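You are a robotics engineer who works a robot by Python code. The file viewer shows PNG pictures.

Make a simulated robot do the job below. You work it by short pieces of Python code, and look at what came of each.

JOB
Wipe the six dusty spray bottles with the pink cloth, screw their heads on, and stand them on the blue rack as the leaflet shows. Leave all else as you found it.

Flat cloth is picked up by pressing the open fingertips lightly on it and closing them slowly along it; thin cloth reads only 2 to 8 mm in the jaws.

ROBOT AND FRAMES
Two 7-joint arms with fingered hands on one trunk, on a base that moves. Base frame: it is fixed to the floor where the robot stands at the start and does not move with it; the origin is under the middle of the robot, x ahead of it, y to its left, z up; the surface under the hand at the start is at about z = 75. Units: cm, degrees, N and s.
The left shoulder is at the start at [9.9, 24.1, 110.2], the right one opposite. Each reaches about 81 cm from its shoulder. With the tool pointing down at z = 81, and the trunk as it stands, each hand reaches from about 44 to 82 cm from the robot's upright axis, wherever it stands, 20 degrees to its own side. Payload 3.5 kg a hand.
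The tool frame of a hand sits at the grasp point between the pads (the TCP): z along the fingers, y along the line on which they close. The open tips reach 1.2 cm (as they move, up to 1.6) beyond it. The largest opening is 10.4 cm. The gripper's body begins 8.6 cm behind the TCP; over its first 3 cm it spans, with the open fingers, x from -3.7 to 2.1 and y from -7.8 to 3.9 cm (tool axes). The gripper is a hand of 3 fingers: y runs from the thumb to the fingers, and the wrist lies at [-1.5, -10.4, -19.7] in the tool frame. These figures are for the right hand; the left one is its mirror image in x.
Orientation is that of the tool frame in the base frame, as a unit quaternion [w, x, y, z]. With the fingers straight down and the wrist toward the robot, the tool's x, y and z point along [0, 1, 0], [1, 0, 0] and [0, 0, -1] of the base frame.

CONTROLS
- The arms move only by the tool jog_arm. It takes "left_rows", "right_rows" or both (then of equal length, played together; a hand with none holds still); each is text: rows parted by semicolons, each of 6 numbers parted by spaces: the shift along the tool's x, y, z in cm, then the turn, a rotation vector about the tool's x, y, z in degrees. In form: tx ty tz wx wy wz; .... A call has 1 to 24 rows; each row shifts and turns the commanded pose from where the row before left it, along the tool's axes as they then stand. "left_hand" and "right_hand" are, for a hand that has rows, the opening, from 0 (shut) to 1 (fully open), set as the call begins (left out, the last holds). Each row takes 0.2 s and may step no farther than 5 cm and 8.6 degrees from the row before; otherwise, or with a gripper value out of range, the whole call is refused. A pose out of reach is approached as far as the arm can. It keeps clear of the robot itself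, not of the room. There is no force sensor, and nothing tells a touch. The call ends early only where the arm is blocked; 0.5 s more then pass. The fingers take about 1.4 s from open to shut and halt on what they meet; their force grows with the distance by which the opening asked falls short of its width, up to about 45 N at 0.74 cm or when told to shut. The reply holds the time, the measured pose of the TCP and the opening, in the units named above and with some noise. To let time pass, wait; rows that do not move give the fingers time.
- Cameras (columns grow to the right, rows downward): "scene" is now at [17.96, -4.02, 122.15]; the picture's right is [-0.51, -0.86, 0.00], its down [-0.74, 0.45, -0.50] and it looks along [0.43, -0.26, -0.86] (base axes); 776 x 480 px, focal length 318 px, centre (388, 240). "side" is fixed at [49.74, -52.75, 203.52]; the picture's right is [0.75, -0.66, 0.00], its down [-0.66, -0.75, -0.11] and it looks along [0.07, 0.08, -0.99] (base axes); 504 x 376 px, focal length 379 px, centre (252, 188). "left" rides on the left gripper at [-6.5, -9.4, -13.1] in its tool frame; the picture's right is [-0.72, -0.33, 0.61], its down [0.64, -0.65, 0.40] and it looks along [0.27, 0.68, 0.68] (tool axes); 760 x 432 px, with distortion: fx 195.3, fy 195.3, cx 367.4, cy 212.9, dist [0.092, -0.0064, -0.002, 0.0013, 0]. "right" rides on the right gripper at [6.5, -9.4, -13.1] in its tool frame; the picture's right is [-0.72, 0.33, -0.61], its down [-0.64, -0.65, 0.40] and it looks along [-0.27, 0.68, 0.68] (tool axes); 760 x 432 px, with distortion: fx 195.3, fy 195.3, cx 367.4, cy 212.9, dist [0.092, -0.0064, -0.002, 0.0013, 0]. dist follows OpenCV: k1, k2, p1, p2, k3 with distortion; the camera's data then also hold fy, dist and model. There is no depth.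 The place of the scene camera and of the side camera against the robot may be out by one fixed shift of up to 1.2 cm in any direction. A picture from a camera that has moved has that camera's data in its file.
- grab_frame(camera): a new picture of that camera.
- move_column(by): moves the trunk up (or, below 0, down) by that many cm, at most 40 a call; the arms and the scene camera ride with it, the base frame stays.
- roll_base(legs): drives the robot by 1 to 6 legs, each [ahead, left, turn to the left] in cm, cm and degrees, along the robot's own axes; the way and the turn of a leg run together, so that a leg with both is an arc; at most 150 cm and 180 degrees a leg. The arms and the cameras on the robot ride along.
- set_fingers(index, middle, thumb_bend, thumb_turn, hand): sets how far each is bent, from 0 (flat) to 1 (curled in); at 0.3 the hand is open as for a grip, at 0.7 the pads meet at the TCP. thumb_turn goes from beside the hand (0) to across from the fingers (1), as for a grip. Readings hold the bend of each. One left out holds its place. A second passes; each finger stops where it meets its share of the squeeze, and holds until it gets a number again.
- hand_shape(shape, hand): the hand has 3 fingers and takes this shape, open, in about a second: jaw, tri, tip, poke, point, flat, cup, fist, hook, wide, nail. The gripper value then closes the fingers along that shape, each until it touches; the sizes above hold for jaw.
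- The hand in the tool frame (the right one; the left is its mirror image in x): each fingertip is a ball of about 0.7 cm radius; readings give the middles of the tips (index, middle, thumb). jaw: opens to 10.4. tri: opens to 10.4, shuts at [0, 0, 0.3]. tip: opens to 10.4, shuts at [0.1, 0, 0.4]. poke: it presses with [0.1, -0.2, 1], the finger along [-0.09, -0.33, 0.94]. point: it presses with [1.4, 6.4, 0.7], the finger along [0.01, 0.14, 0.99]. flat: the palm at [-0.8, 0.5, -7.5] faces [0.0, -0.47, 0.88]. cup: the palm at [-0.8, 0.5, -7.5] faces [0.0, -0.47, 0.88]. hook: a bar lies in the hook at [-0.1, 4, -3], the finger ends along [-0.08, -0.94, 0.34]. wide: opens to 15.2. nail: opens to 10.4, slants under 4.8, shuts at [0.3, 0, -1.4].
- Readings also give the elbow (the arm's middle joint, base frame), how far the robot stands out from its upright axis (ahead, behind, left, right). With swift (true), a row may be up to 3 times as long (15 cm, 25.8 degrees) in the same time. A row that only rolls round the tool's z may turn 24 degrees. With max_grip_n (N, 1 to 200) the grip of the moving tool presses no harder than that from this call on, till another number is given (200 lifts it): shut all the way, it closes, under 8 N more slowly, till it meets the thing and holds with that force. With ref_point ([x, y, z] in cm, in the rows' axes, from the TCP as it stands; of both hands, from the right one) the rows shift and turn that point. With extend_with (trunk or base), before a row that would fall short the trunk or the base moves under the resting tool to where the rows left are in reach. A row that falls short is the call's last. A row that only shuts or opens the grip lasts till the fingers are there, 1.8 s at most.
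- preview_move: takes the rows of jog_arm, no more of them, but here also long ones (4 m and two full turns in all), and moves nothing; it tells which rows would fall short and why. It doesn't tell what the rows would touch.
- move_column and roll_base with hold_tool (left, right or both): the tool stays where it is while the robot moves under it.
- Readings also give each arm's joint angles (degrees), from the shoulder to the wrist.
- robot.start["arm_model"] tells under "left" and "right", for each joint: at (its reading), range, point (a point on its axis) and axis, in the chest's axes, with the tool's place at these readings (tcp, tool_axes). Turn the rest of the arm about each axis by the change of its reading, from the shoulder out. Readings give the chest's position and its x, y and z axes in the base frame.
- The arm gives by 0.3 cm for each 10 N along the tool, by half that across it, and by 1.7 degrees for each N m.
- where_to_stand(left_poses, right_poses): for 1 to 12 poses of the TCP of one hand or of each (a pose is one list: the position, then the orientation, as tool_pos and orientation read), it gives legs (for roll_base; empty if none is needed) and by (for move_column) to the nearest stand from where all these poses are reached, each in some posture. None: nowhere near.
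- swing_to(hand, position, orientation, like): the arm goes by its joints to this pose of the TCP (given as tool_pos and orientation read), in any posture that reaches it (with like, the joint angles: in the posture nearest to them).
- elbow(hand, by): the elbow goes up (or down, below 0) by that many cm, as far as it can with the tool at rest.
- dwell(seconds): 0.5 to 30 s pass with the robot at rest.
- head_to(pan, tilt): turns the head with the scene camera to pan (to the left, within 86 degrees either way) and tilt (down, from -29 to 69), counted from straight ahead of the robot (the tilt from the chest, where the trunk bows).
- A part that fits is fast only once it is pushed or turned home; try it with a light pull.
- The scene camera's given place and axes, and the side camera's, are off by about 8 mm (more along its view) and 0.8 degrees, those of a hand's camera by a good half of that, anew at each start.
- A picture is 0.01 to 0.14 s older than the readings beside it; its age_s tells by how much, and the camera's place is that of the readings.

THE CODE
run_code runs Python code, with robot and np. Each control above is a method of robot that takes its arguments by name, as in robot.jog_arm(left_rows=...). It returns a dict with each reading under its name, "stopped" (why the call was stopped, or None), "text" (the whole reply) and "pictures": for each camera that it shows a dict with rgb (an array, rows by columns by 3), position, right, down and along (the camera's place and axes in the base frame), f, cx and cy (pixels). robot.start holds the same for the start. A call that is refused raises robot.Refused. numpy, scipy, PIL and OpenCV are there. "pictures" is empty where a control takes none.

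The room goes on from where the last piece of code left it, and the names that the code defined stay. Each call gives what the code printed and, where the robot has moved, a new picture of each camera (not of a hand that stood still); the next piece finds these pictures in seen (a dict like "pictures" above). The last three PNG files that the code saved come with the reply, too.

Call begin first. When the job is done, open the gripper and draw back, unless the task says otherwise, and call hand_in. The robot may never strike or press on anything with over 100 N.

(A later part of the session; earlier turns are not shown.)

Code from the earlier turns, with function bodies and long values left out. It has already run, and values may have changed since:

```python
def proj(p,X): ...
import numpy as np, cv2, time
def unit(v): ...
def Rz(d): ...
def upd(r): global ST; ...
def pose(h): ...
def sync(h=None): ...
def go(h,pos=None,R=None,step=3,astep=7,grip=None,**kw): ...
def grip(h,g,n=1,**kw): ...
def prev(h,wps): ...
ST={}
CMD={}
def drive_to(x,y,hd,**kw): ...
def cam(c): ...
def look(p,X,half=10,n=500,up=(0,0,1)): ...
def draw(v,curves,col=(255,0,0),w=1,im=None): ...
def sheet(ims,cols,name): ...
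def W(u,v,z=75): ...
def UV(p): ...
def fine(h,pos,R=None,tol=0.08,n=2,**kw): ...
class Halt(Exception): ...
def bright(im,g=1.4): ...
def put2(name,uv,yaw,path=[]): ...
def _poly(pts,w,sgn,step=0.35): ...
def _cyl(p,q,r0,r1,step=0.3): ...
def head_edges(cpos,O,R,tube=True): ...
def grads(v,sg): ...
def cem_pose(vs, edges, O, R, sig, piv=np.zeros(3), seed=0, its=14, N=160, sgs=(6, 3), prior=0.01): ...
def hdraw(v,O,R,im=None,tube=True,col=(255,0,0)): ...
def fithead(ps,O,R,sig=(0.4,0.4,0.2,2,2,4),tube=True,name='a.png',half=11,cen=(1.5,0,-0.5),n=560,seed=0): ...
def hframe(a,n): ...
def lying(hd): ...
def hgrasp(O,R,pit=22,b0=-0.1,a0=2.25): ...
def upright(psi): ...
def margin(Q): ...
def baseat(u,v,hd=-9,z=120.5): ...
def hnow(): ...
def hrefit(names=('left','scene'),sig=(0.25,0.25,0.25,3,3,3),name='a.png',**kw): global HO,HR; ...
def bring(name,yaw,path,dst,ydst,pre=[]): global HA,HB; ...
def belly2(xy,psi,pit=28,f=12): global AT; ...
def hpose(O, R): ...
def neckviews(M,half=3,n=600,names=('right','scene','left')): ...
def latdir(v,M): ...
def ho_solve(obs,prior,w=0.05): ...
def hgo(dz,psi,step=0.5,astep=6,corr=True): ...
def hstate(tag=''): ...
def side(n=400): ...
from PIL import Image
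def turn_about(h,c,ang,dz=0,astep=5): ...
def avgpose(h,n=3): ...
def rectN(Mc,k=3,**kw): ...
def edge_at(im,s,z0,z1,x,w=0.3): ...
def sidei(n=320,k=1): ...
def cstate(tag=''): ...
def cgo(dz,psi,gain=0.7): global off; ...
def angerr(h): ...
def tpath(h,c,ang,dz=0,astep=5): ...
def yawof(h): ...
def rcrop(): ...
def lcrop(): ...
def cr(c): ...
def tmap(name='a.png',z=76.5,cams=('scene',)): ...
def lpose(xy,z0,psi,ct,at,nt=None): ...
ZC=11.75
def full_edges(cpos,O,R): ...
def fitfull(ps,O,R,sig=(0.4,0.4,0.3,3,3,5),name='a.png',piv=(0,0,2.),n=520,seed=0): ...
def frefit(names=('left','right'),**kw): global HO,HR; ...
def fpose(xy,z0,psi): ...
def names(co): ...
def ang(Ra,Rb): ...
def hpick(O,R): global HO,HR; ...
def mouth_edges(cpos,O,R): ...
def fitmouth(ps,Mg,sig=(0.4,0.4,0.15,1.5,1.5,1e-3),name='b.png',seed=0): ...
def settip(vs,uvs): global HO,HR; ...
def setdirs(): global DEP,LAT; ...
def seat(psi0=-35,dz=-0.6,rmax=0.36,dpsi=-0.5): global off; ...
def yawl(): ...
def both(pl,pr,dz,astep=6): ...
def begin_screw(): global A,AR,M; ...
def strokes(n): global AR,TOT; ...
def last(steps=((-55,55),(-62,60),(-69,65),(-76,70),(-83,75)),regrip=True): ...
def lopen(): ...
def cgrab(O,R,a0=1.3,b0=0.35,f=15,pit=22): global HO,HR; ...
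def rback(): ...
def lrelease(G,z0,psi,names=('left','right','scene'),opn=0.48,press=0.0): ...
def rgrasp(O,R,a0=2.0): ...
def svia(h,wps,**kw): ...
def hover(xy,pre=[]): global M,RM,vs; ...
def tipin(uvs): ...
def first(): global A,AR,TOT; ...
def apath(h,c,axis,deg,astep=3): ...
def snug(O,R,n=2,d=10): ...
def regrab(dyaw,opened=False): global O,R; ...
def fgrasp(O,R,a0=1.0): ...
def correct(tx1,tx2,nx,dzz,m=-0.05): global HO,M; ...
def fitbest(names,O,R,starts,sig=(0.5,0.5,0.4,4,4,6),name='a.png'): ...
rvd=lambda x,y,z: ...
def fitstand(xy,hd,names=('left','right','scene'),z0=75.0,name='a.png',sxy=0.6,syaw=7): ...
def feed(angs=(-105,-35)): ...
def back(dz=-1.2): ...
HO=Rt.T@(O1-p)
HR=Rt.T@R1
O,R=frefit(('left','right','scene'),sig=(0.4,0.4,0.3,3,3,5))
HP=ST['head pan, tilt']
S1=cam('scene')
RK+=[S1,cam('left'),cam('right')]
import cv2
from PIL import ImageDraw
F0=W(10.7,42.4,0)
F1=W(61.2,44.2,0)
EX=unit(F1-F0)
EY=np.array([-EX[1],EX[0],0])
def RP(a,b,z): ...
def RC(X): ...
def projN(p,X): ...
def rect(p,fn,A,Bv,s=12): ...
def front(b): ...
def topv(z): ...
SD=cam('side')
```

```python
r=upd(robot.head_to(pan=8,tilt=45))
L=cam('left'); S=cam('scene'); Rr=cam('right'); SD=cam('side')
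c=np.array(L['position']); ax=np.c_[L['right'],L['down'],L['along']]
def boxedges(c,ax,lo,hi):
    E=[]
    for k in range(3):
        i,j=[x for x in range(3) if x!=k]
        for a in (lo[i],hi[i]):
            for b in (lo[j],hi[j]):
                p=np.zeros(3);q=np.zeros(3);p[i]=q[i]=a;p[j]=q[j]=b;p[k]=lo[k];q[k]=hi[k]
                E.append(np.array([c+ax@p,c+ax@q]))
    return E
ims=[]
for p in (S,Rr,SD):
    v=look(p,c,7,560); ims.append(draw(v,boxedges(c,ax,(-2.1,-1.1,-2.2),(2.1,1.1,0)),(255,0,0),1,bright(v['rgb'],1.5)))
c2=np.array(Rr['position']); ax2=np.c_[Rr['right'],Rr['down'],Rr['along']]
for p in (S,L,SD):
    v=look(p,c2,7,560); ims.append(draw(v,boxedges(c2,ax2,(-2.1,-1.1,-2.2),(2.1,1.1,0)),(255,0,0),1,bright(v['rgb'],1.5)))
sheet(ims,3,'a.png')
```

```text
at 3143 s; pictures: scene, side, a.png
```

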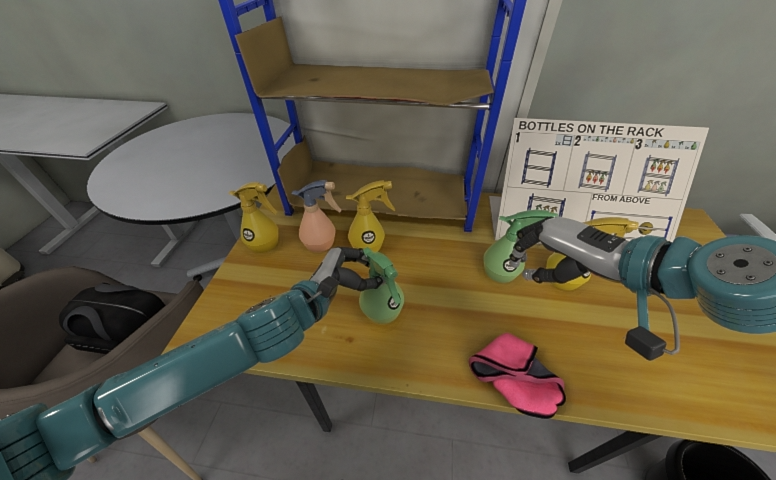

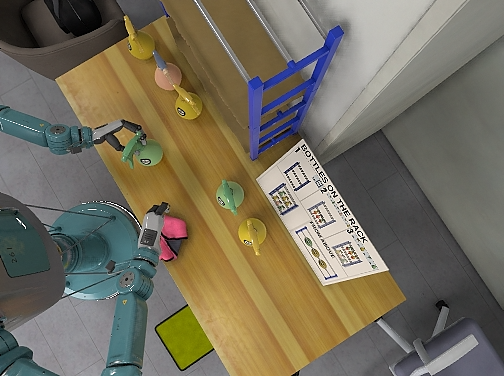

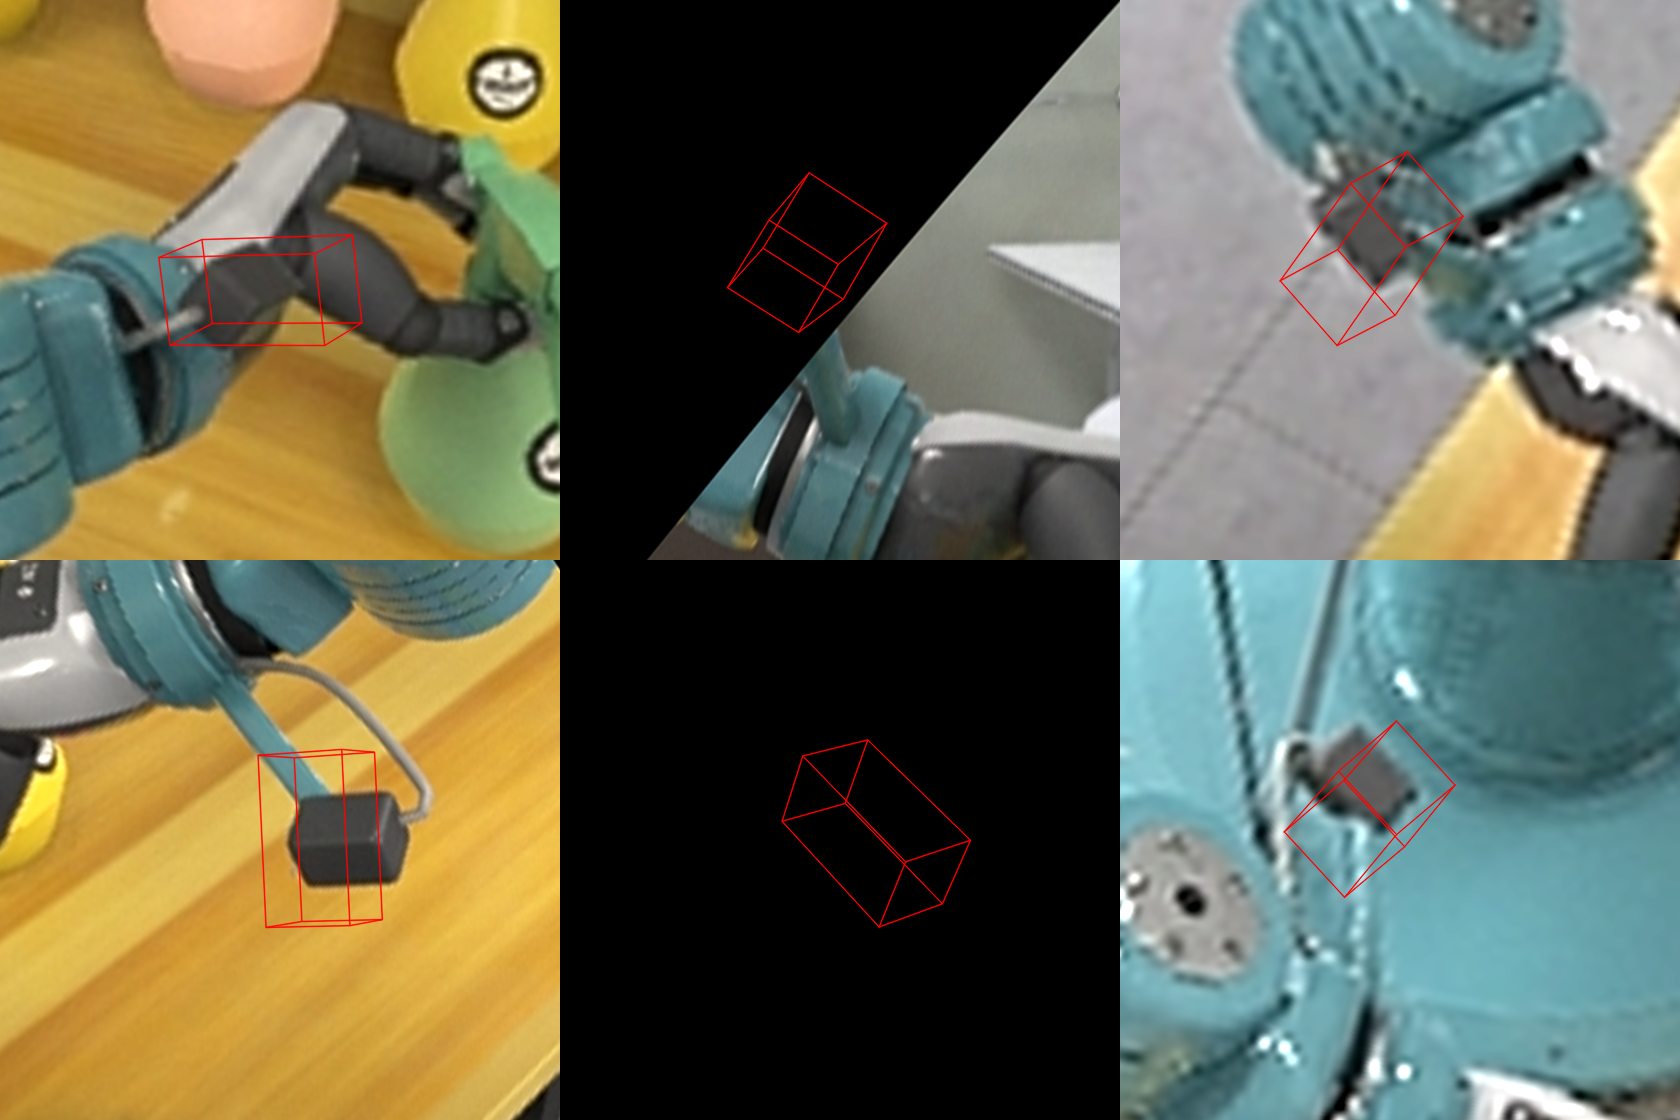

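```python
CAMP=np.array([-6.5,-9.4,-13.1]); CAX=np.array([[-0.72,-0.33,0.61],[0.64,-0.65,0.40],[0.27,0.68,0.68]]).T
g=np.array([[a,b,c_] for a in (-1.15,0,1.15) for b in (-1.15,0,1.15) for c_ in (-2.9,-2,-1,0)]+[[0,0,-3.8]])
CPTS=CAMP+g@CAX.T
def UVZ(X):
    X=np.atleast_2d(X); return np.array([np.r_[UV(x),x[2]] for x in X])
def clear(p,Rt,zr=108.5):
    Q=UVZ(p+CPTS@Rt.T)
    rod=np.hypot(Q[:,1]-44.5,Q[:,2]-zr)-0.7
    card=np.hypot(np.maximum(41.8-Q[:,1],0),np.maximum(zr+0.6-Q[:,2],0)) if zr<120 else np.array([99.])
    post=np.hypot(np.maximum(np.abs(Q[:,0]-60.45)-1.05,0),np.maximum(np.abs(Q[:,1]-44.6)-1.1,0))
    return 'cam rod %.1f card %.1f post %.1f top %.1f lens %s wrist %s'%(rod.min(),card.min(),post.min(),Q[:,2].max(),np.round(UVZ(p+Rt@CAMP)[0],1),np.round(UVZ(p+Rt@np.array([1.5,-10.4,-19.7]))[0],1))
for (u,v,z) in ((49.5,44,81.3),(48,49,80.8),(47,52.5,80.5),(47,52.5,79.8)):
    print(u,v,z,clear(*fpose(W(u,v),z,-8.9)))
from scipy.spatial.transform import Rotation as Rot
for pit in (22,29):
    for dy in (0,-10,-20,-30):
        pg,Rg=hgrasp(W(47,52.5,79.8+ZC),Rz(-98.9+dy),pit,0.1,1.35); print(pit,dy,clear(pg,Rg))
print(ST['left_joint angles'],ST['trunk travel left (down, up)'],ST['chest position'])
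```

```text
49.5 44 81.3 cam rod 7.5 card 5.6 post 7.5 top 109.7 lens [ 57.2  35.2 106.8] wrist [ 56.5  25.4 103.4]
48 49 80.8 cam rod 2.6 card 1.4 post 3.4 top 109.2 lens [ 55.7  40.2 106.3] wrist [ 55.   30.4 102.9]
47 52.5 80.5 cam rod 0.0 card 0.2 post 1.8 top 108.9 lens [ 54.7  43.7 106. ] wrist [ 54.   33.9 102.6]
47 52.5 79.8 cam rod 0.4 card 0.9 post 1.8 top 108.2 lens [ 54.7  43.7 105.3] wrist [ 54.   33.9 101.9]
22 0 cam rod 2.3 card 2.4 post 0.8 top 106.7 lens [ 56.4  42.9 103.8] wrist [57.4 33.8 98.9]
22 -10 cam rod 3.3 card 2.8 post 3.4 top 106.7 lens [ 54.6  41.4 103.8] wrist [54.  32.3 98.9]
22 -20 cam rod 4.0 card 3.6 post 6.0 top 106.7 lens [ 52.5  40.3 103.8] wrist [50.4 31.3 98.9]
22 -30 cam rod 4.6 card 4.1 post 8.4 top 106.7 lens [ 50.3  39.5 103.8] wrist [46.6 31.1 98.9]
29 0 cam rod 0.2 card 1.3 post 0.0 top 107.8 lens [ 56.4  44.3 104.9] wrist [ 57.4  34.6 101.1]
29 -10 cam rod 1.5 card 1.3 post 2.2 top 107.8 lens [ 54.8  42.8 104.9] wrist [ 54.1  33.1 101.1]
29 -20 cam rod 2.3 card 1.7 post 4.8 top 107.8 lens [ 53.   41.6 104.9] wrist [ 50.7  32.2 101.1]
29 -30 cam rod 2.9 card 2.4 post 7.2 top 107.8 lens [ 51.   40.7 104.9] wrist [ 47.1  31.8 101.1]
[27.3, 38.2, -49.0, 112.7, -8.0, -39.4, 125.4] [-29.5, 45.9] [-8.88, -12.44, 119.99]
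at 3143 s; pictures: none, as the robot has not moved
```

```python
def handframe():
    Rt=CMD['left'][1]; y=-Rt[:,1].copy(); y[2]=0; y=unit(y); return np.c_[y,np.cross([0,0,1.],y),[0,0,1.]]   # x: to the thumb, y: ahead
def setdown(G,z0,psi,press=0.0,opn=0.48):
    sync('left')
    go('left',*fpose(G,z0+0.6,psi),step=0.6,astep=3)
    go('left',*fpose(G,z0-press,psi),step=0.25)
    print('set down err',pose('left')[0]-CMD['left'][0],ST['left_finger_gap'])
    O,R=hnow()
    grip('left',0.36); grip('left',opn)
    return np.r_[O[:2],z0+ZC],upright(psi)
def cgrab2(O,R,dy=-25,pit=27,a0=1.35,b0=0.1,f=15):
    global HO,HR
    pg,Rg=hgrasp(O,R@Rz(dy),pit,b0,a0)
    fine('left',pg,Rg,step=0.8,astep=4,tol=0.12,n=1)
    p,Rt=pose('left'); HO=Rt.T@(O-p); HR=Rt.T@R
    grip('left',0.0,max_grip_n=f); print('collar grip',ST['left_finger_gap'],ST['left_fingertips'])
def gstate():
    a=HR[:,2]; n=HR[:,0]
    O,Rt=hpose(np.zeros(3),Rz(-90)); print('hand pitch %.0f yaw %.0f'%(np.degrees(np.arcsin(-Rt[2,2])),np.degrees(np.arctan2(Rt[1,2],Rt[0,2]))))
sync('left')
G=W(43,18)
svia('left',[fpose(G,77,-35)],step=1,astep=5)
O,R=frefit(('left','right','scene'),sig=(0.3,0.3,0.3,2,2,4),name=None)
O,R=setdown(G,75,-35)
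O,R=fitstand(O[:2],-125,name='b.png')
sync('left'); cgrab2(O,R)
go('left',CMD['left'][0]+[0,0,1.5],step=0.5)
O,R=frefit(('left','right','scene'),sig=(0.4,0.4,0.3,3,3,5)); gstate()
for (u,v,z) in ((49.5,44,81.3),(48,49,80.8),(47,52.5,80.5),(47,52.5,79.8)):
    print(u,v,z,clear(*fpose(W(u,v),z,-8.9)))
```

```text
base [ 42.36 -13.64  76.96] [43.13 17.64] tilt [ 1.1 -0.1] nozzle hd -123 score 0.495
HO [ 1.56 -0.5   0.43] a [-0.86  0.01 -0.51] n [-0.1  -0.98  0.16]
set down err [ 0.1  -0.16 -0.06] 2.2
base [ 43.17 -13.39  74.97] [42.76 18.41] tilt [0.1 0.1] nozzle hd -128 score 0.505
base [ 43.23 -13.4   74.96] [42.75 18.47] tilt [0.1 0.2] nozzle hd -128 score 0.506
collar grip 2.73 [[-0.63, 1.7, 0.37], [1.08, 1.91, 0.38], [0.03, -2.3, 0.33]]
base [ 43.1  -13.11  76.26] [42.5  18.29] tilt [-0.1 -0.9] nozzle hd -127 score 0.567
HO [ 1.5  -0.13  0.66] a [-0.9  -0.01 -0.44] n [-0.18 -0.9   0.4 ]
hand pitch 26 yaw -27
49.5 44 81.3 cam rod 10.8 card 8.8 post 11.7 top 109.3 lens [ 53.7  32.1 106.4] wrist [ 50.5  23.1 102.2]
48 49 80.8 cam rod 5.9 card 4.2 post 8.2 top 108.8 lens [ 52.2  37.1 105.9] wrist [ 49.   28.1 101.7]
47 52.5 80.5 cam rod 2.6 card 1.9 post 7.0 top 108.5 lens [ 51.2  40.6 105.6] wrist [ 48.   31.6 101.4]
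47 52.5 79.8 cam rod 3.0 card 2.5 post 7.0 top 107.8 lens [ 51.2  40.6 104.9] wrist [ 48.   31.6 100.7]
at 3154 s; pictures: scene, left, side, b.png, a.png
```

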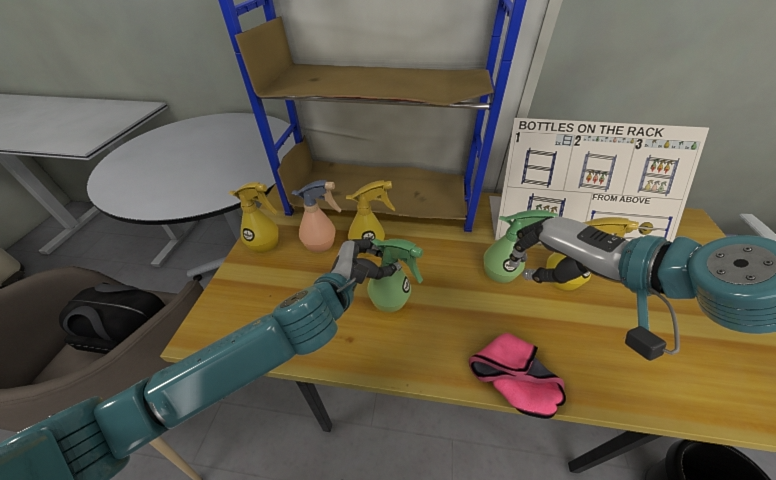

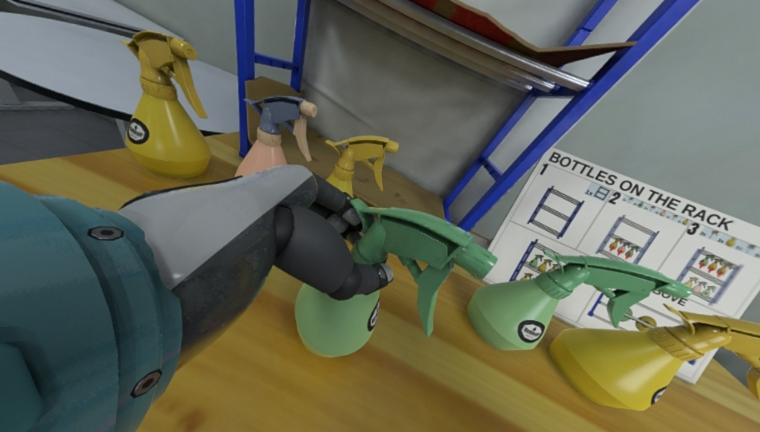

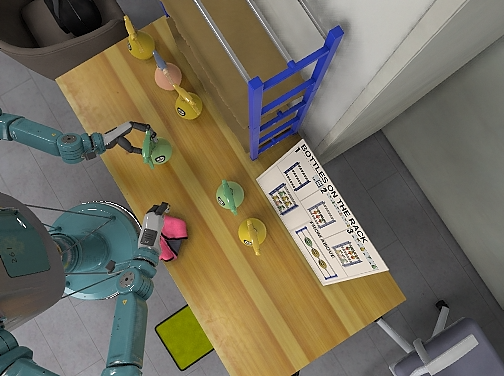

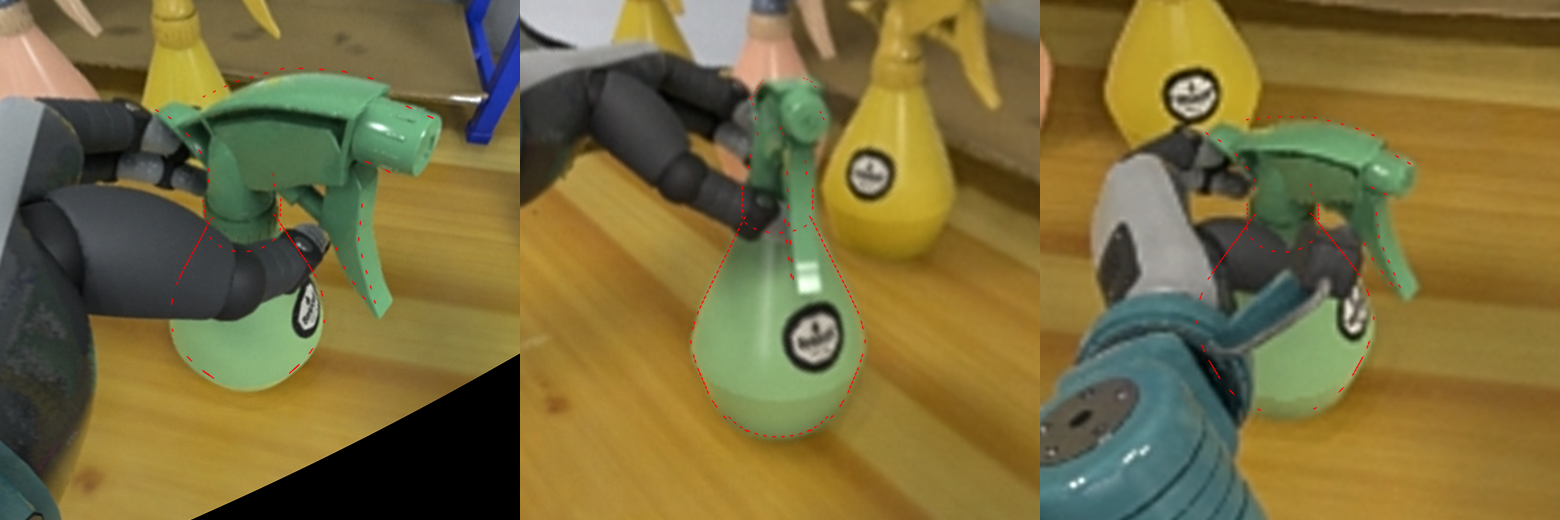

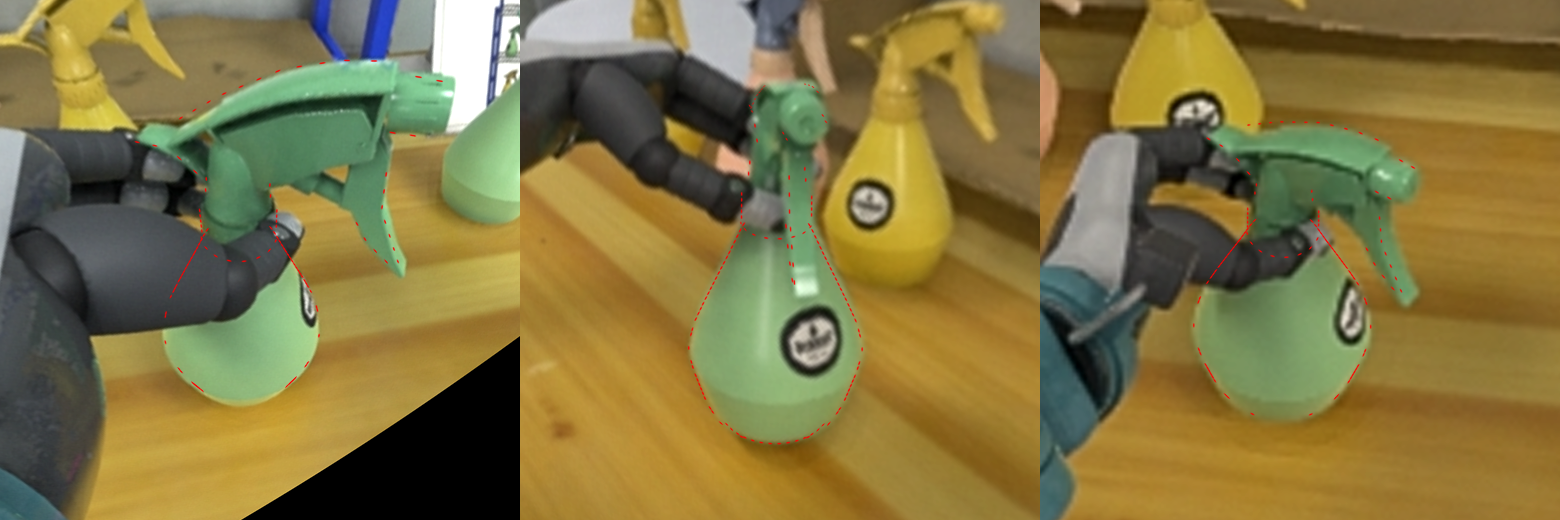

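```python
sync('left')
svia('left',[fpose(W(43,19),83,-25)],step=2,astep=5)
x=W(58,-31); drive_to(x[0],x[1],-8.9)
PSI=-8.9
path=[fpose(W(51,28),83.5,-5),fpose(W(50.5,38),83.5,0),fpose(W(49.5,45),83.2,-3),fpose(W(48,49),82.5,PSI),fpose(W(47,52.5),80.8,PSI),fpose(W(47,52.5),79.8,PSI)]
print(prev('left',path))
svia('left',path[:2],step=2.5,astep=5)
print(ST['left_joint angles'],UV(np.array(ST['left_elbow'])),ST['left_elbow'],ST['left_finger_gap'])
O,R=frefit(('left','right','scene'),sig=(0.3,0.3,0.3,2,2,4)); gstate()
```

```text
base [-7.95, -21.02, -8.9] None
left hand would fall short: row 5, 6 (row 5: the arm is stretched; short by 2.1 cm and 0.0 degrees; the last pose is in reach with the trunk moved by -15.0 cm; with extend_with the robot looks for a place from which the rows are in reach)
left fingertips at the last pose, as now bent (base frame): [[77.6, -21.8, 93.6], [77.1, -21.1, 92.1], [75.2, -24.7, 93.3]]
[48.0, -0.5, -42.5, 78.0, -34.7, -76.7, 138.2] [36.67 -3.18] [22.78, -4.04, 98.0] 2.57
base [ 60.68 -23.97  83.89] [50.51 37.34] tilt [ 2.  -0.2] nozzle hd -87 score 0.487
HO [ 1.42 -0.22  0.49] a [-0.91 -0.01 -0.41] n [-0.2  -0.87  0.45]
hand pitch 24 yaw -30
at 3159 s; pictures: scene, right, left, side, a.png
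```

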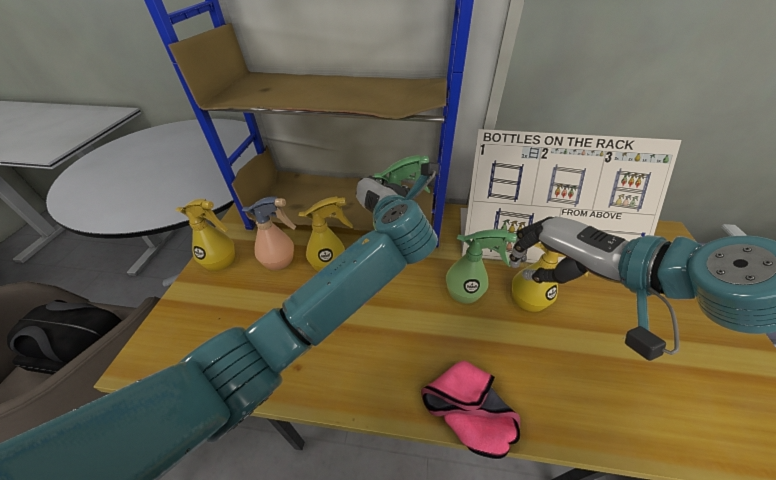

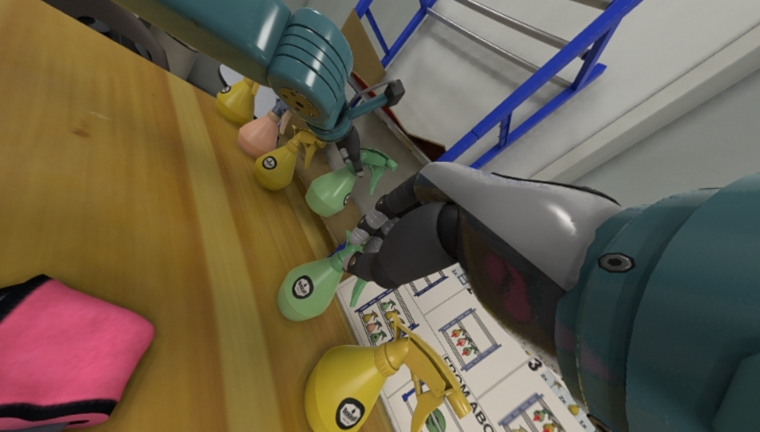

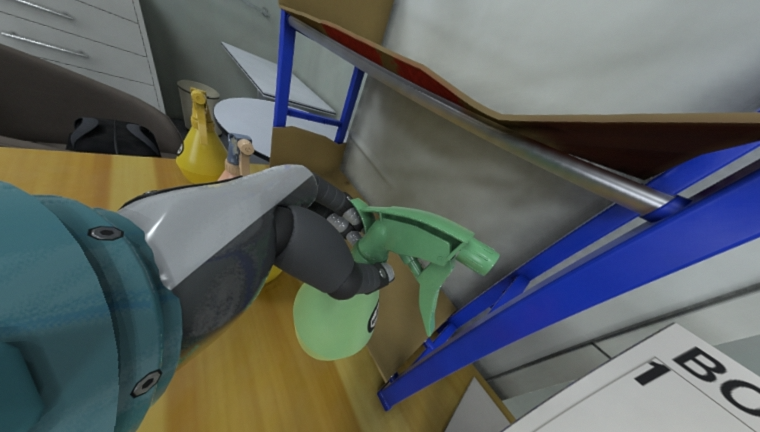

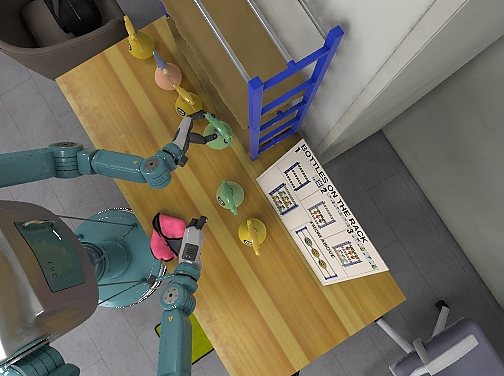

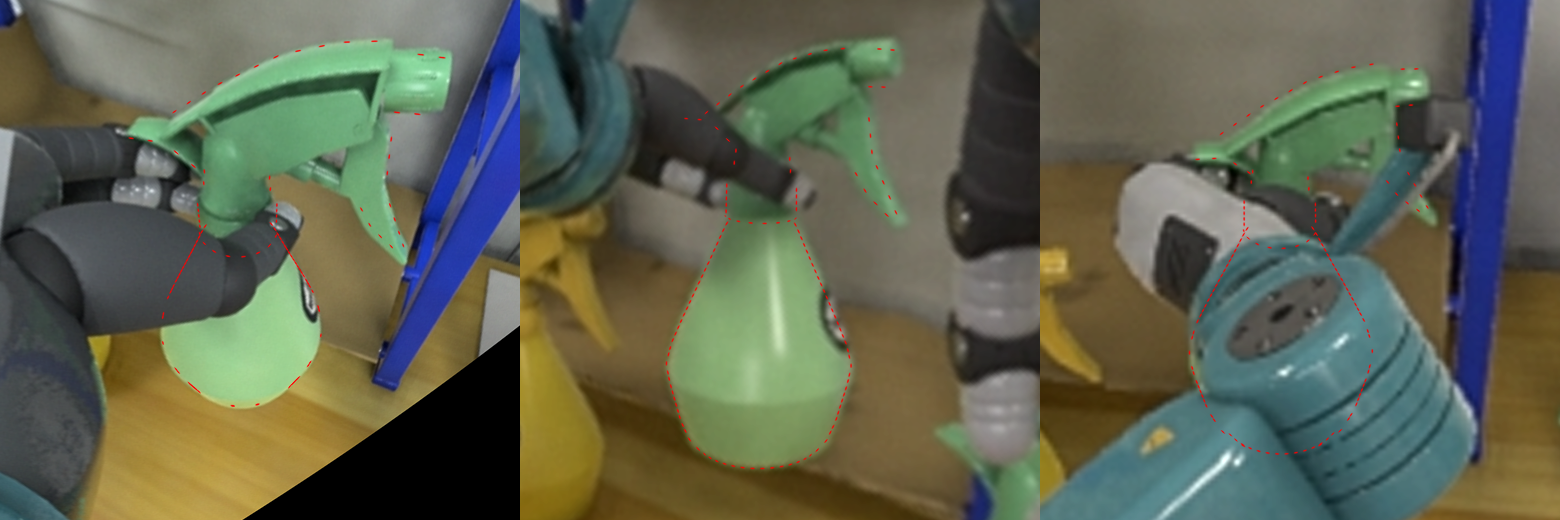

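```python
r=upd(robot.move_column(by=-8,hold_tool='both')); print(r['stopped'],ST['chest position'],ST['stands out'],ST['trunk travel left (down, up)']); sync()
x=W(58,-29); drive_to(x[0],x[1],-8.9,hold_tool='both')
path=[fpose(W(50.5,38),83.5,0),fpose(W(49.5,45),83.2,-3),fpose(W(48,49),82.5,PSI),fpose(W(47,52.5),80.8,PSI),fpose(W(47,52.5),79.8,PSI),fpose(W(47,54.5),79.8,PSI)]
print(prev('left',path)); print(ST['left_joint angles'],ST['left_elbow'],ST['right_joint angles'],ST['right_elbow'])
for w in path: print(clear(*w))
```

```text
None [-0.79, -22.25, 112.41] [71.1, 24.0, 30.5, 55.4] [-21.6, 53.8]
base [-5.81, -21.29, -9.4] None
every row is in reach
left fingertips at the last pose, as now bent (base frame): [[79.9, -22.3, 93.4], [79.5, -21.6, 91.9], [77.3, -25.1, 92.9]]
[53.3, -0.1, -41.5, 96.4, -32.6, -91.9, 126.9] [27.94, -4.38, 90.69] [151.6, 58.6, -147.7, 136.1, 22.7, -17.4, 84.3] [8.05, -72.8, 123.07]
cam rod 16.6 card 14.6 post 16.7 top 111.0 lens [ 55.8  26.3 108.1] wrist [ 53.5  17.2 103.6]
cam rod 9.9 card 7.8 post 10.6 top 110.7 lens [ 54.2  33.  107.8] wrist [ 51.4  24.1 103.3]
cam rod 6.3 card 4.3 post 9.2 top 110.0 lens [ 51.4  36.6 107.1] wrist [ 47.7  28.  102.6]
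cam rod 3.2 card 2.4 post 8.0 top 108.3 lens [ 50.4  40.1 105.4] wrist [ 46.7  31.5 100.9]
cam rod 3.7 card 3.2 post 8.0 top 107.3 lens [ 50.4  40.1 104.4] wrist [46.7 31.5 99.9]
cam rod 2.4 card 2.1 post 7.3 top 107.3 lens [ 50.4  42.1 104.4] wrist [46.7 33.5 99.9]
at 3163 s; pictures: scene, side
```

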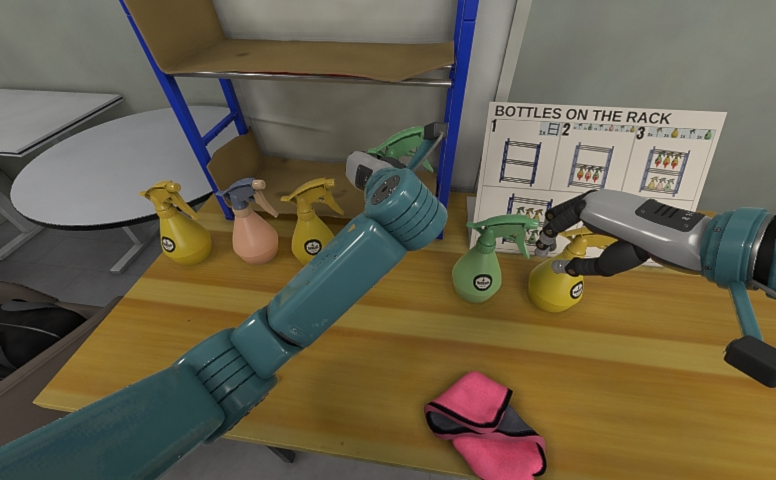

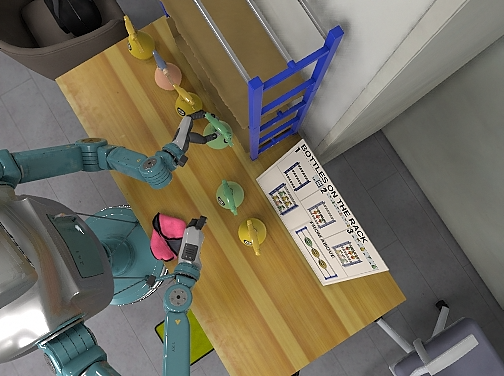

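```python
sync('left')
svia('left',path[1:3]+[fpose(W(47,52.5),81.2,PSI)],step=1.5,astep=4)
print(ST['left_joint angles'],ST['left_elbow'],ST['left_finger_gap'],pose('left')[0]-CMD['left'][0])
O,R=frefit(('left','right','scene'),sig=(0.3,0.3,0.3,2,2,4)); gstate()
print(clear(*pose('left')))
```

```text
[67.5, 2.0, -35.0, 57.3, -18.7, -51.5, 125.8] [32.84, -3.75, 96.36] 2.53 [-0.1  -0.09 -0.1 ]
base [ 76.35 -22.82  81.1 ] [46.94 52.65] tilt [-0.9 -0. ] nozzle hd -101 score 0.489
HO [ 1.41 -0.09  0.48] a [-0.9  -0.02 -0.43] n [-0.19 -0.89  0.42]
hand pitch 25 yaw -28
cam rod 3.1 card 2.2 post 7.9 top 108.6 lens [ 50.6  40.  105.8] wrist [ 46.8  31.4 101.2]
at 3165 s; pictures: scene, left, side, a.png
```

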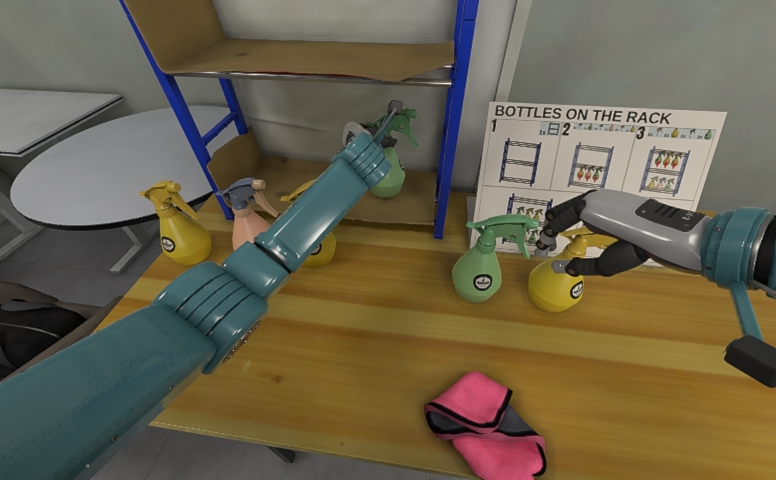

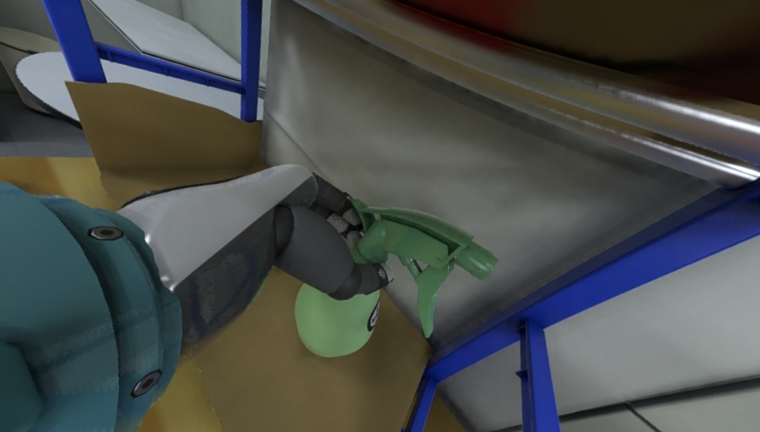

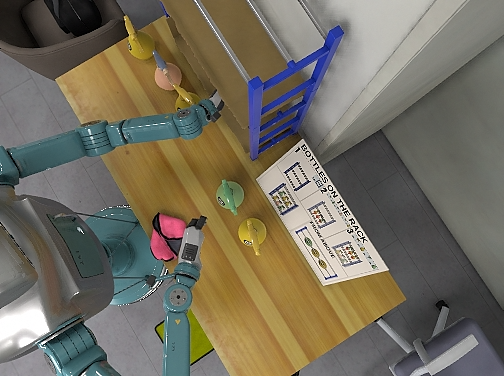

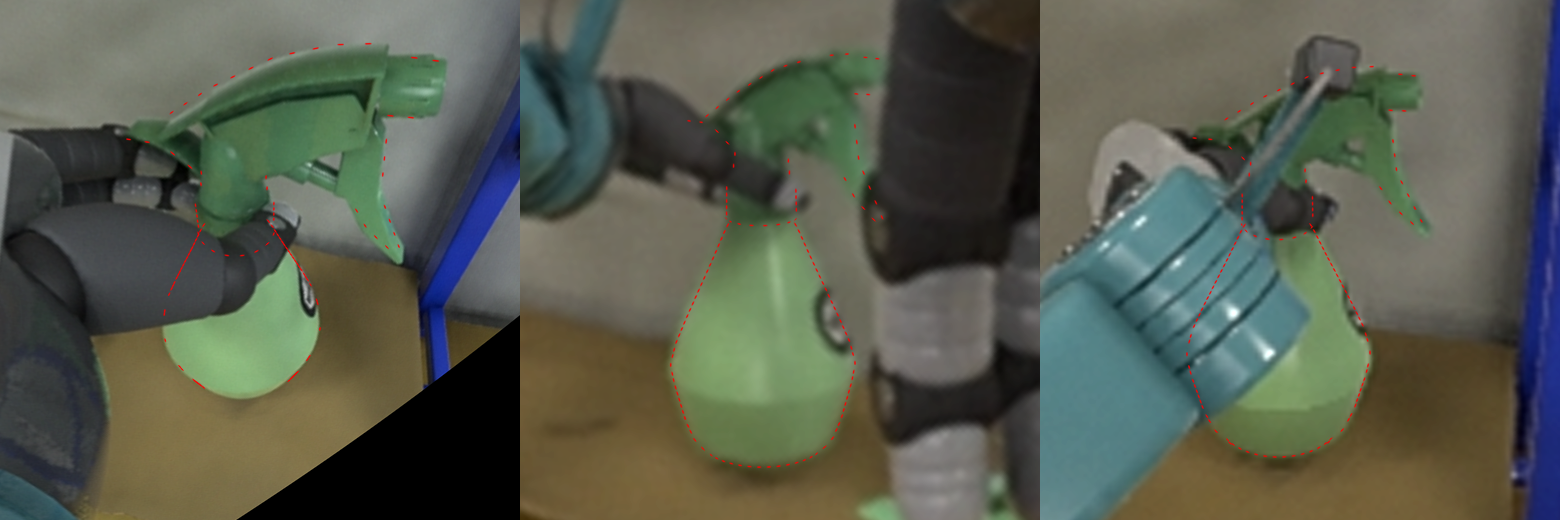

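```python
def lower(G,z_hi,z_lo,psi=PSI,dz=0.2,thr=0.13):
    sync('left'); go('left',*fpose(G,z_hi,psi),step=0.5,astep=3)
    e0=None; ims=[]; z=z_hi
    while True:
        e=pose('left')[0]-CMD['left'][0]
        if e0 is None: e0=e.copy()
        im=cam('left')['rgb'][190:370,280:510]; ims.append(bright(im,1.3).repeat(2,0).repeat(2,1))
        print('z %.2f'%z,np.round(e,2),ST['left_finger_gap'],'img diff %.1f'%np.abs(ims[-1][20:200,150:400].astype(float)-ims[0][20:200,150:400]).mean())
        if (e[2]>0.1 and e[2]-e0[2]>thr) or z<=z_lo+1e-6: break
        z-=dz; go('left',*fpose(G,z,psi),step=0.25)
    sheet(ims,4,'b.png'); return z+e[2]
G=W(47,52.5)
zs=lower(G,80.4,79.4); print(zs)
```

```text
z 80.40 [0.17 0.09 0.09] 2.53 img diff 0.0
z 80.20 [0.19 0.09 0.08] 2.53 img diff 3.0
z 80.00 [0.12 0.01 0.08] 2.53 img diff 2.0
z 79.80 [0.04 0.09 0.17] 2.53 img diff 8.5
z 79.60 [0.04 0.09 0.19] 2.53 img diff 8.6
z 79.40 [ 0.17 -0.1   0.31] 2.53 img diff 9.0
79.70621785251937
at 3168 s; pictures: scene, left, side, b.png
```

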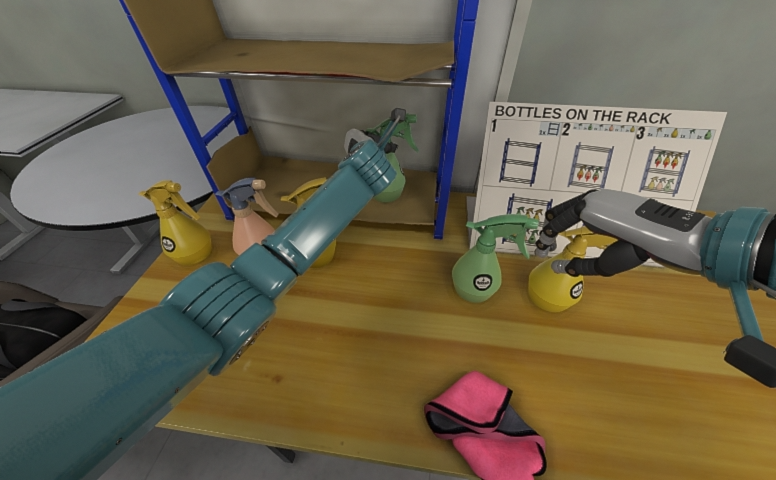

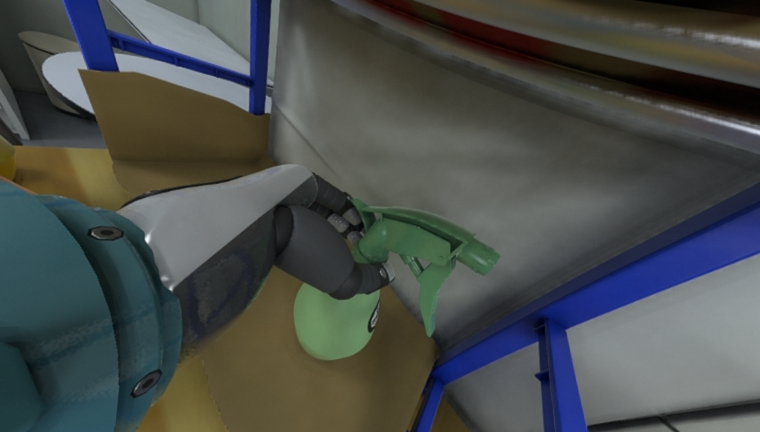

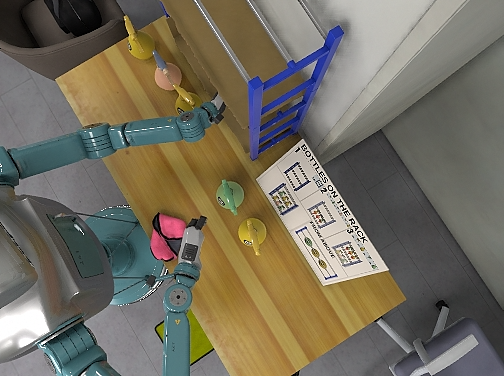

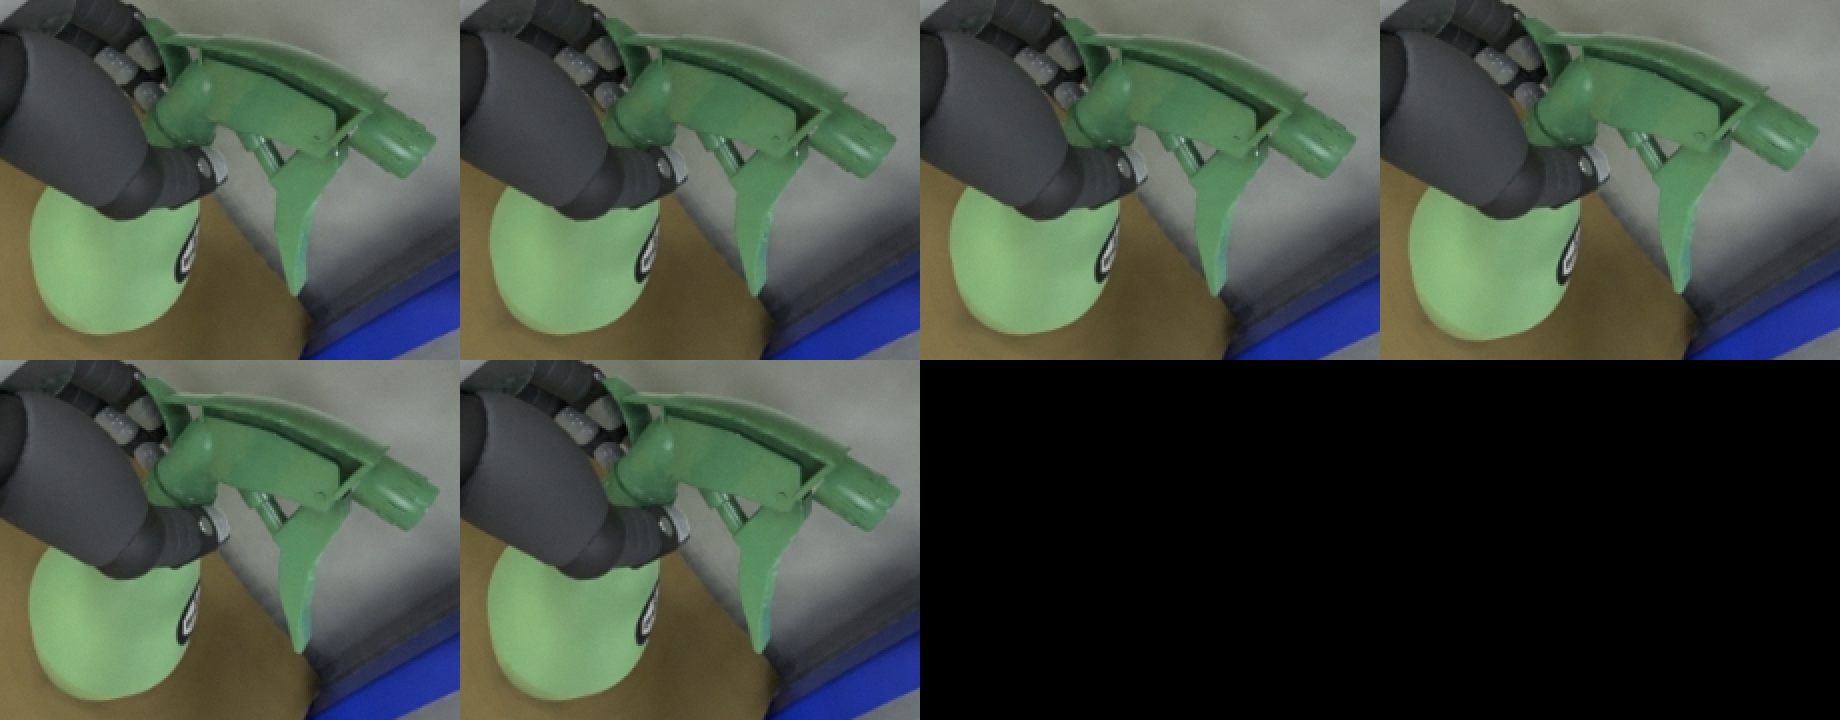

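```python
EU=W(1,0,0)-W(0,0,0); EV=W(0,1,0)-W(0,0,0); EZ=np.array([0,0,1.])
def lopen2(G,z0,psi=PSI,opn=0.55,names=('left','right','scene')):
    go('left',*fpose(G,z0-0.1,psi),step=0.25)
    O,R=hnow()
    grip('left',0.36); grip('left',opn)
    O1,R1=fitfull([cam(c) for c in names],np.r_[O[:2],z0+ZC],upright(psi),sig=(0.4,0.4,0.2,2,2,4),name='b.png')
    p,Rt=pose('left'); t=[R1.T@(p+Rt@np.array(x)-O1) for x in ST['left_fingertips']]; print('tips',np.round(t,1))
    return O1,R1
O1,R1=lopen2(G,79.85)
```

```text
base [ 76.32 -23.13  79.87] [47.25 52.67] tilt [ 0.7 -0.1] nozzle hd -99 score 0.462
tips [[-3.   2.2  1.8]
 [-3.3  1.6  0.3]
 [ 3.1 -1.2  1.3]]
at 3172 s; pictures: scene, left, side, b.png
```

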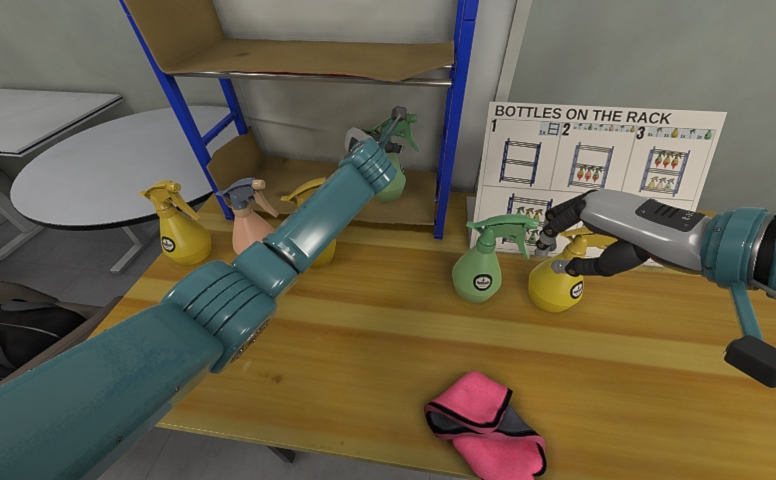

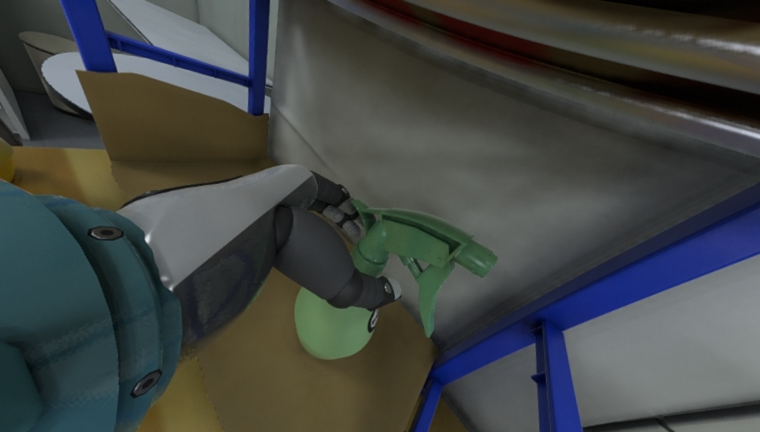

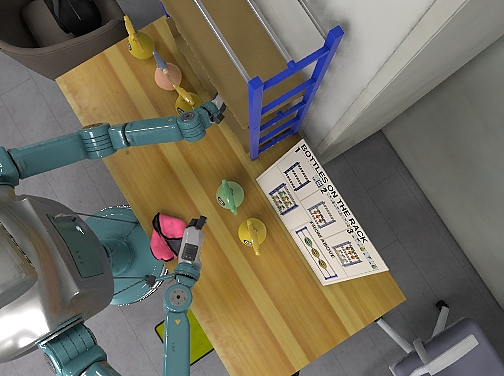

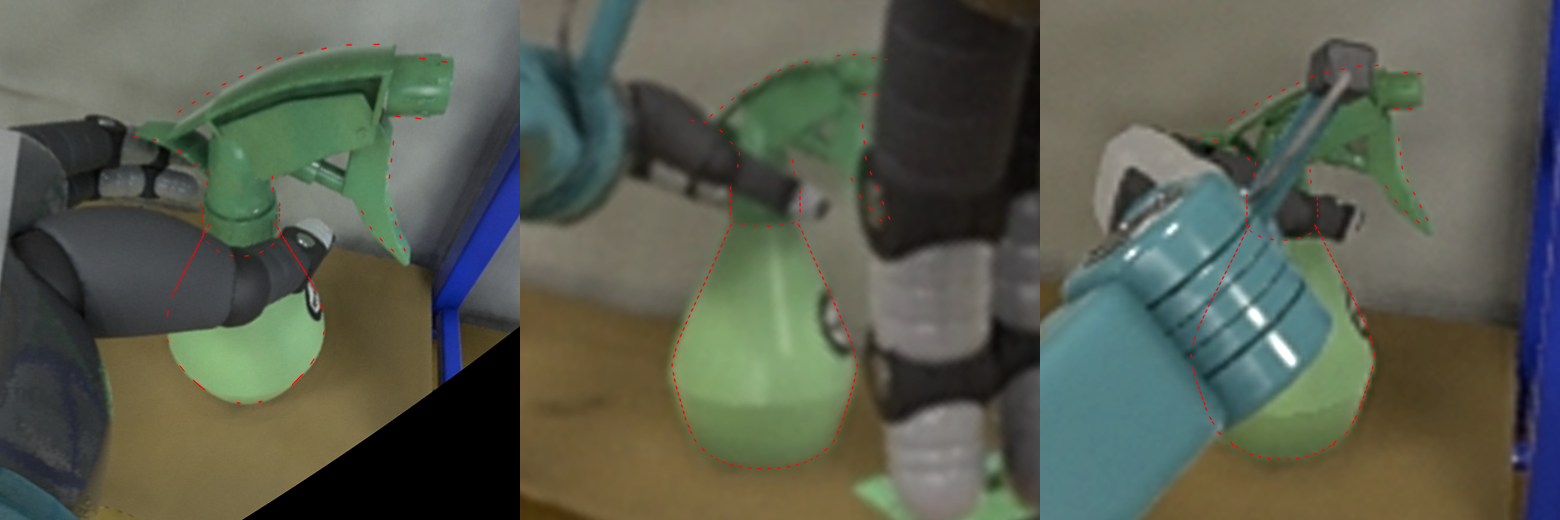

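```python
def lout(O1,R1,rest,names=('left','right','scene'),du=-0.3):
    go('left',CMD['left'][0]+du*EU-1.0*EV,step=0.4)
    go('left',CMD['left'][0]-1.5*EV,step=0.5)
    O2,R2=fitfull([cam(c) for c in names],O1,R1,sig=(0.5,0.5,0.2,2,2,4),name='b.png')
    if np.linalg.norm(O2-O1)>0.7: raise Halt('bottle follows')
    go('left',CMD['left'][0]-2.5*EV,step=0.9)
    p,Rt=CMD['left']
    svia('left',[(p+a*EU+b*EV+c*EZ,Rt) for a,b,c in rest],step=2)
    return fitfull([cam(c) for c in names],O2,R2,sig=(0.4,0.4,0.2,1,1,4),name='a.png')
PLACED={}
PLACED['G1']=lout(O1,R1,[(2.5,-3,2.5),(4,-8,5),(4,-18,6)])
```

```text
base [ 76.22 -22.99  79.71] [47.13 52.54] tilt [ 1.  -0.1] nozzle hd -101 score 0.468
base [ 76.26 -23.06  79.76] [47.19 52.59] tilt [ 0.8 -0. ] nozzle hd -99 score 0.511
at 3178 s; pictures: scene, left, side, b.png, a.png
```

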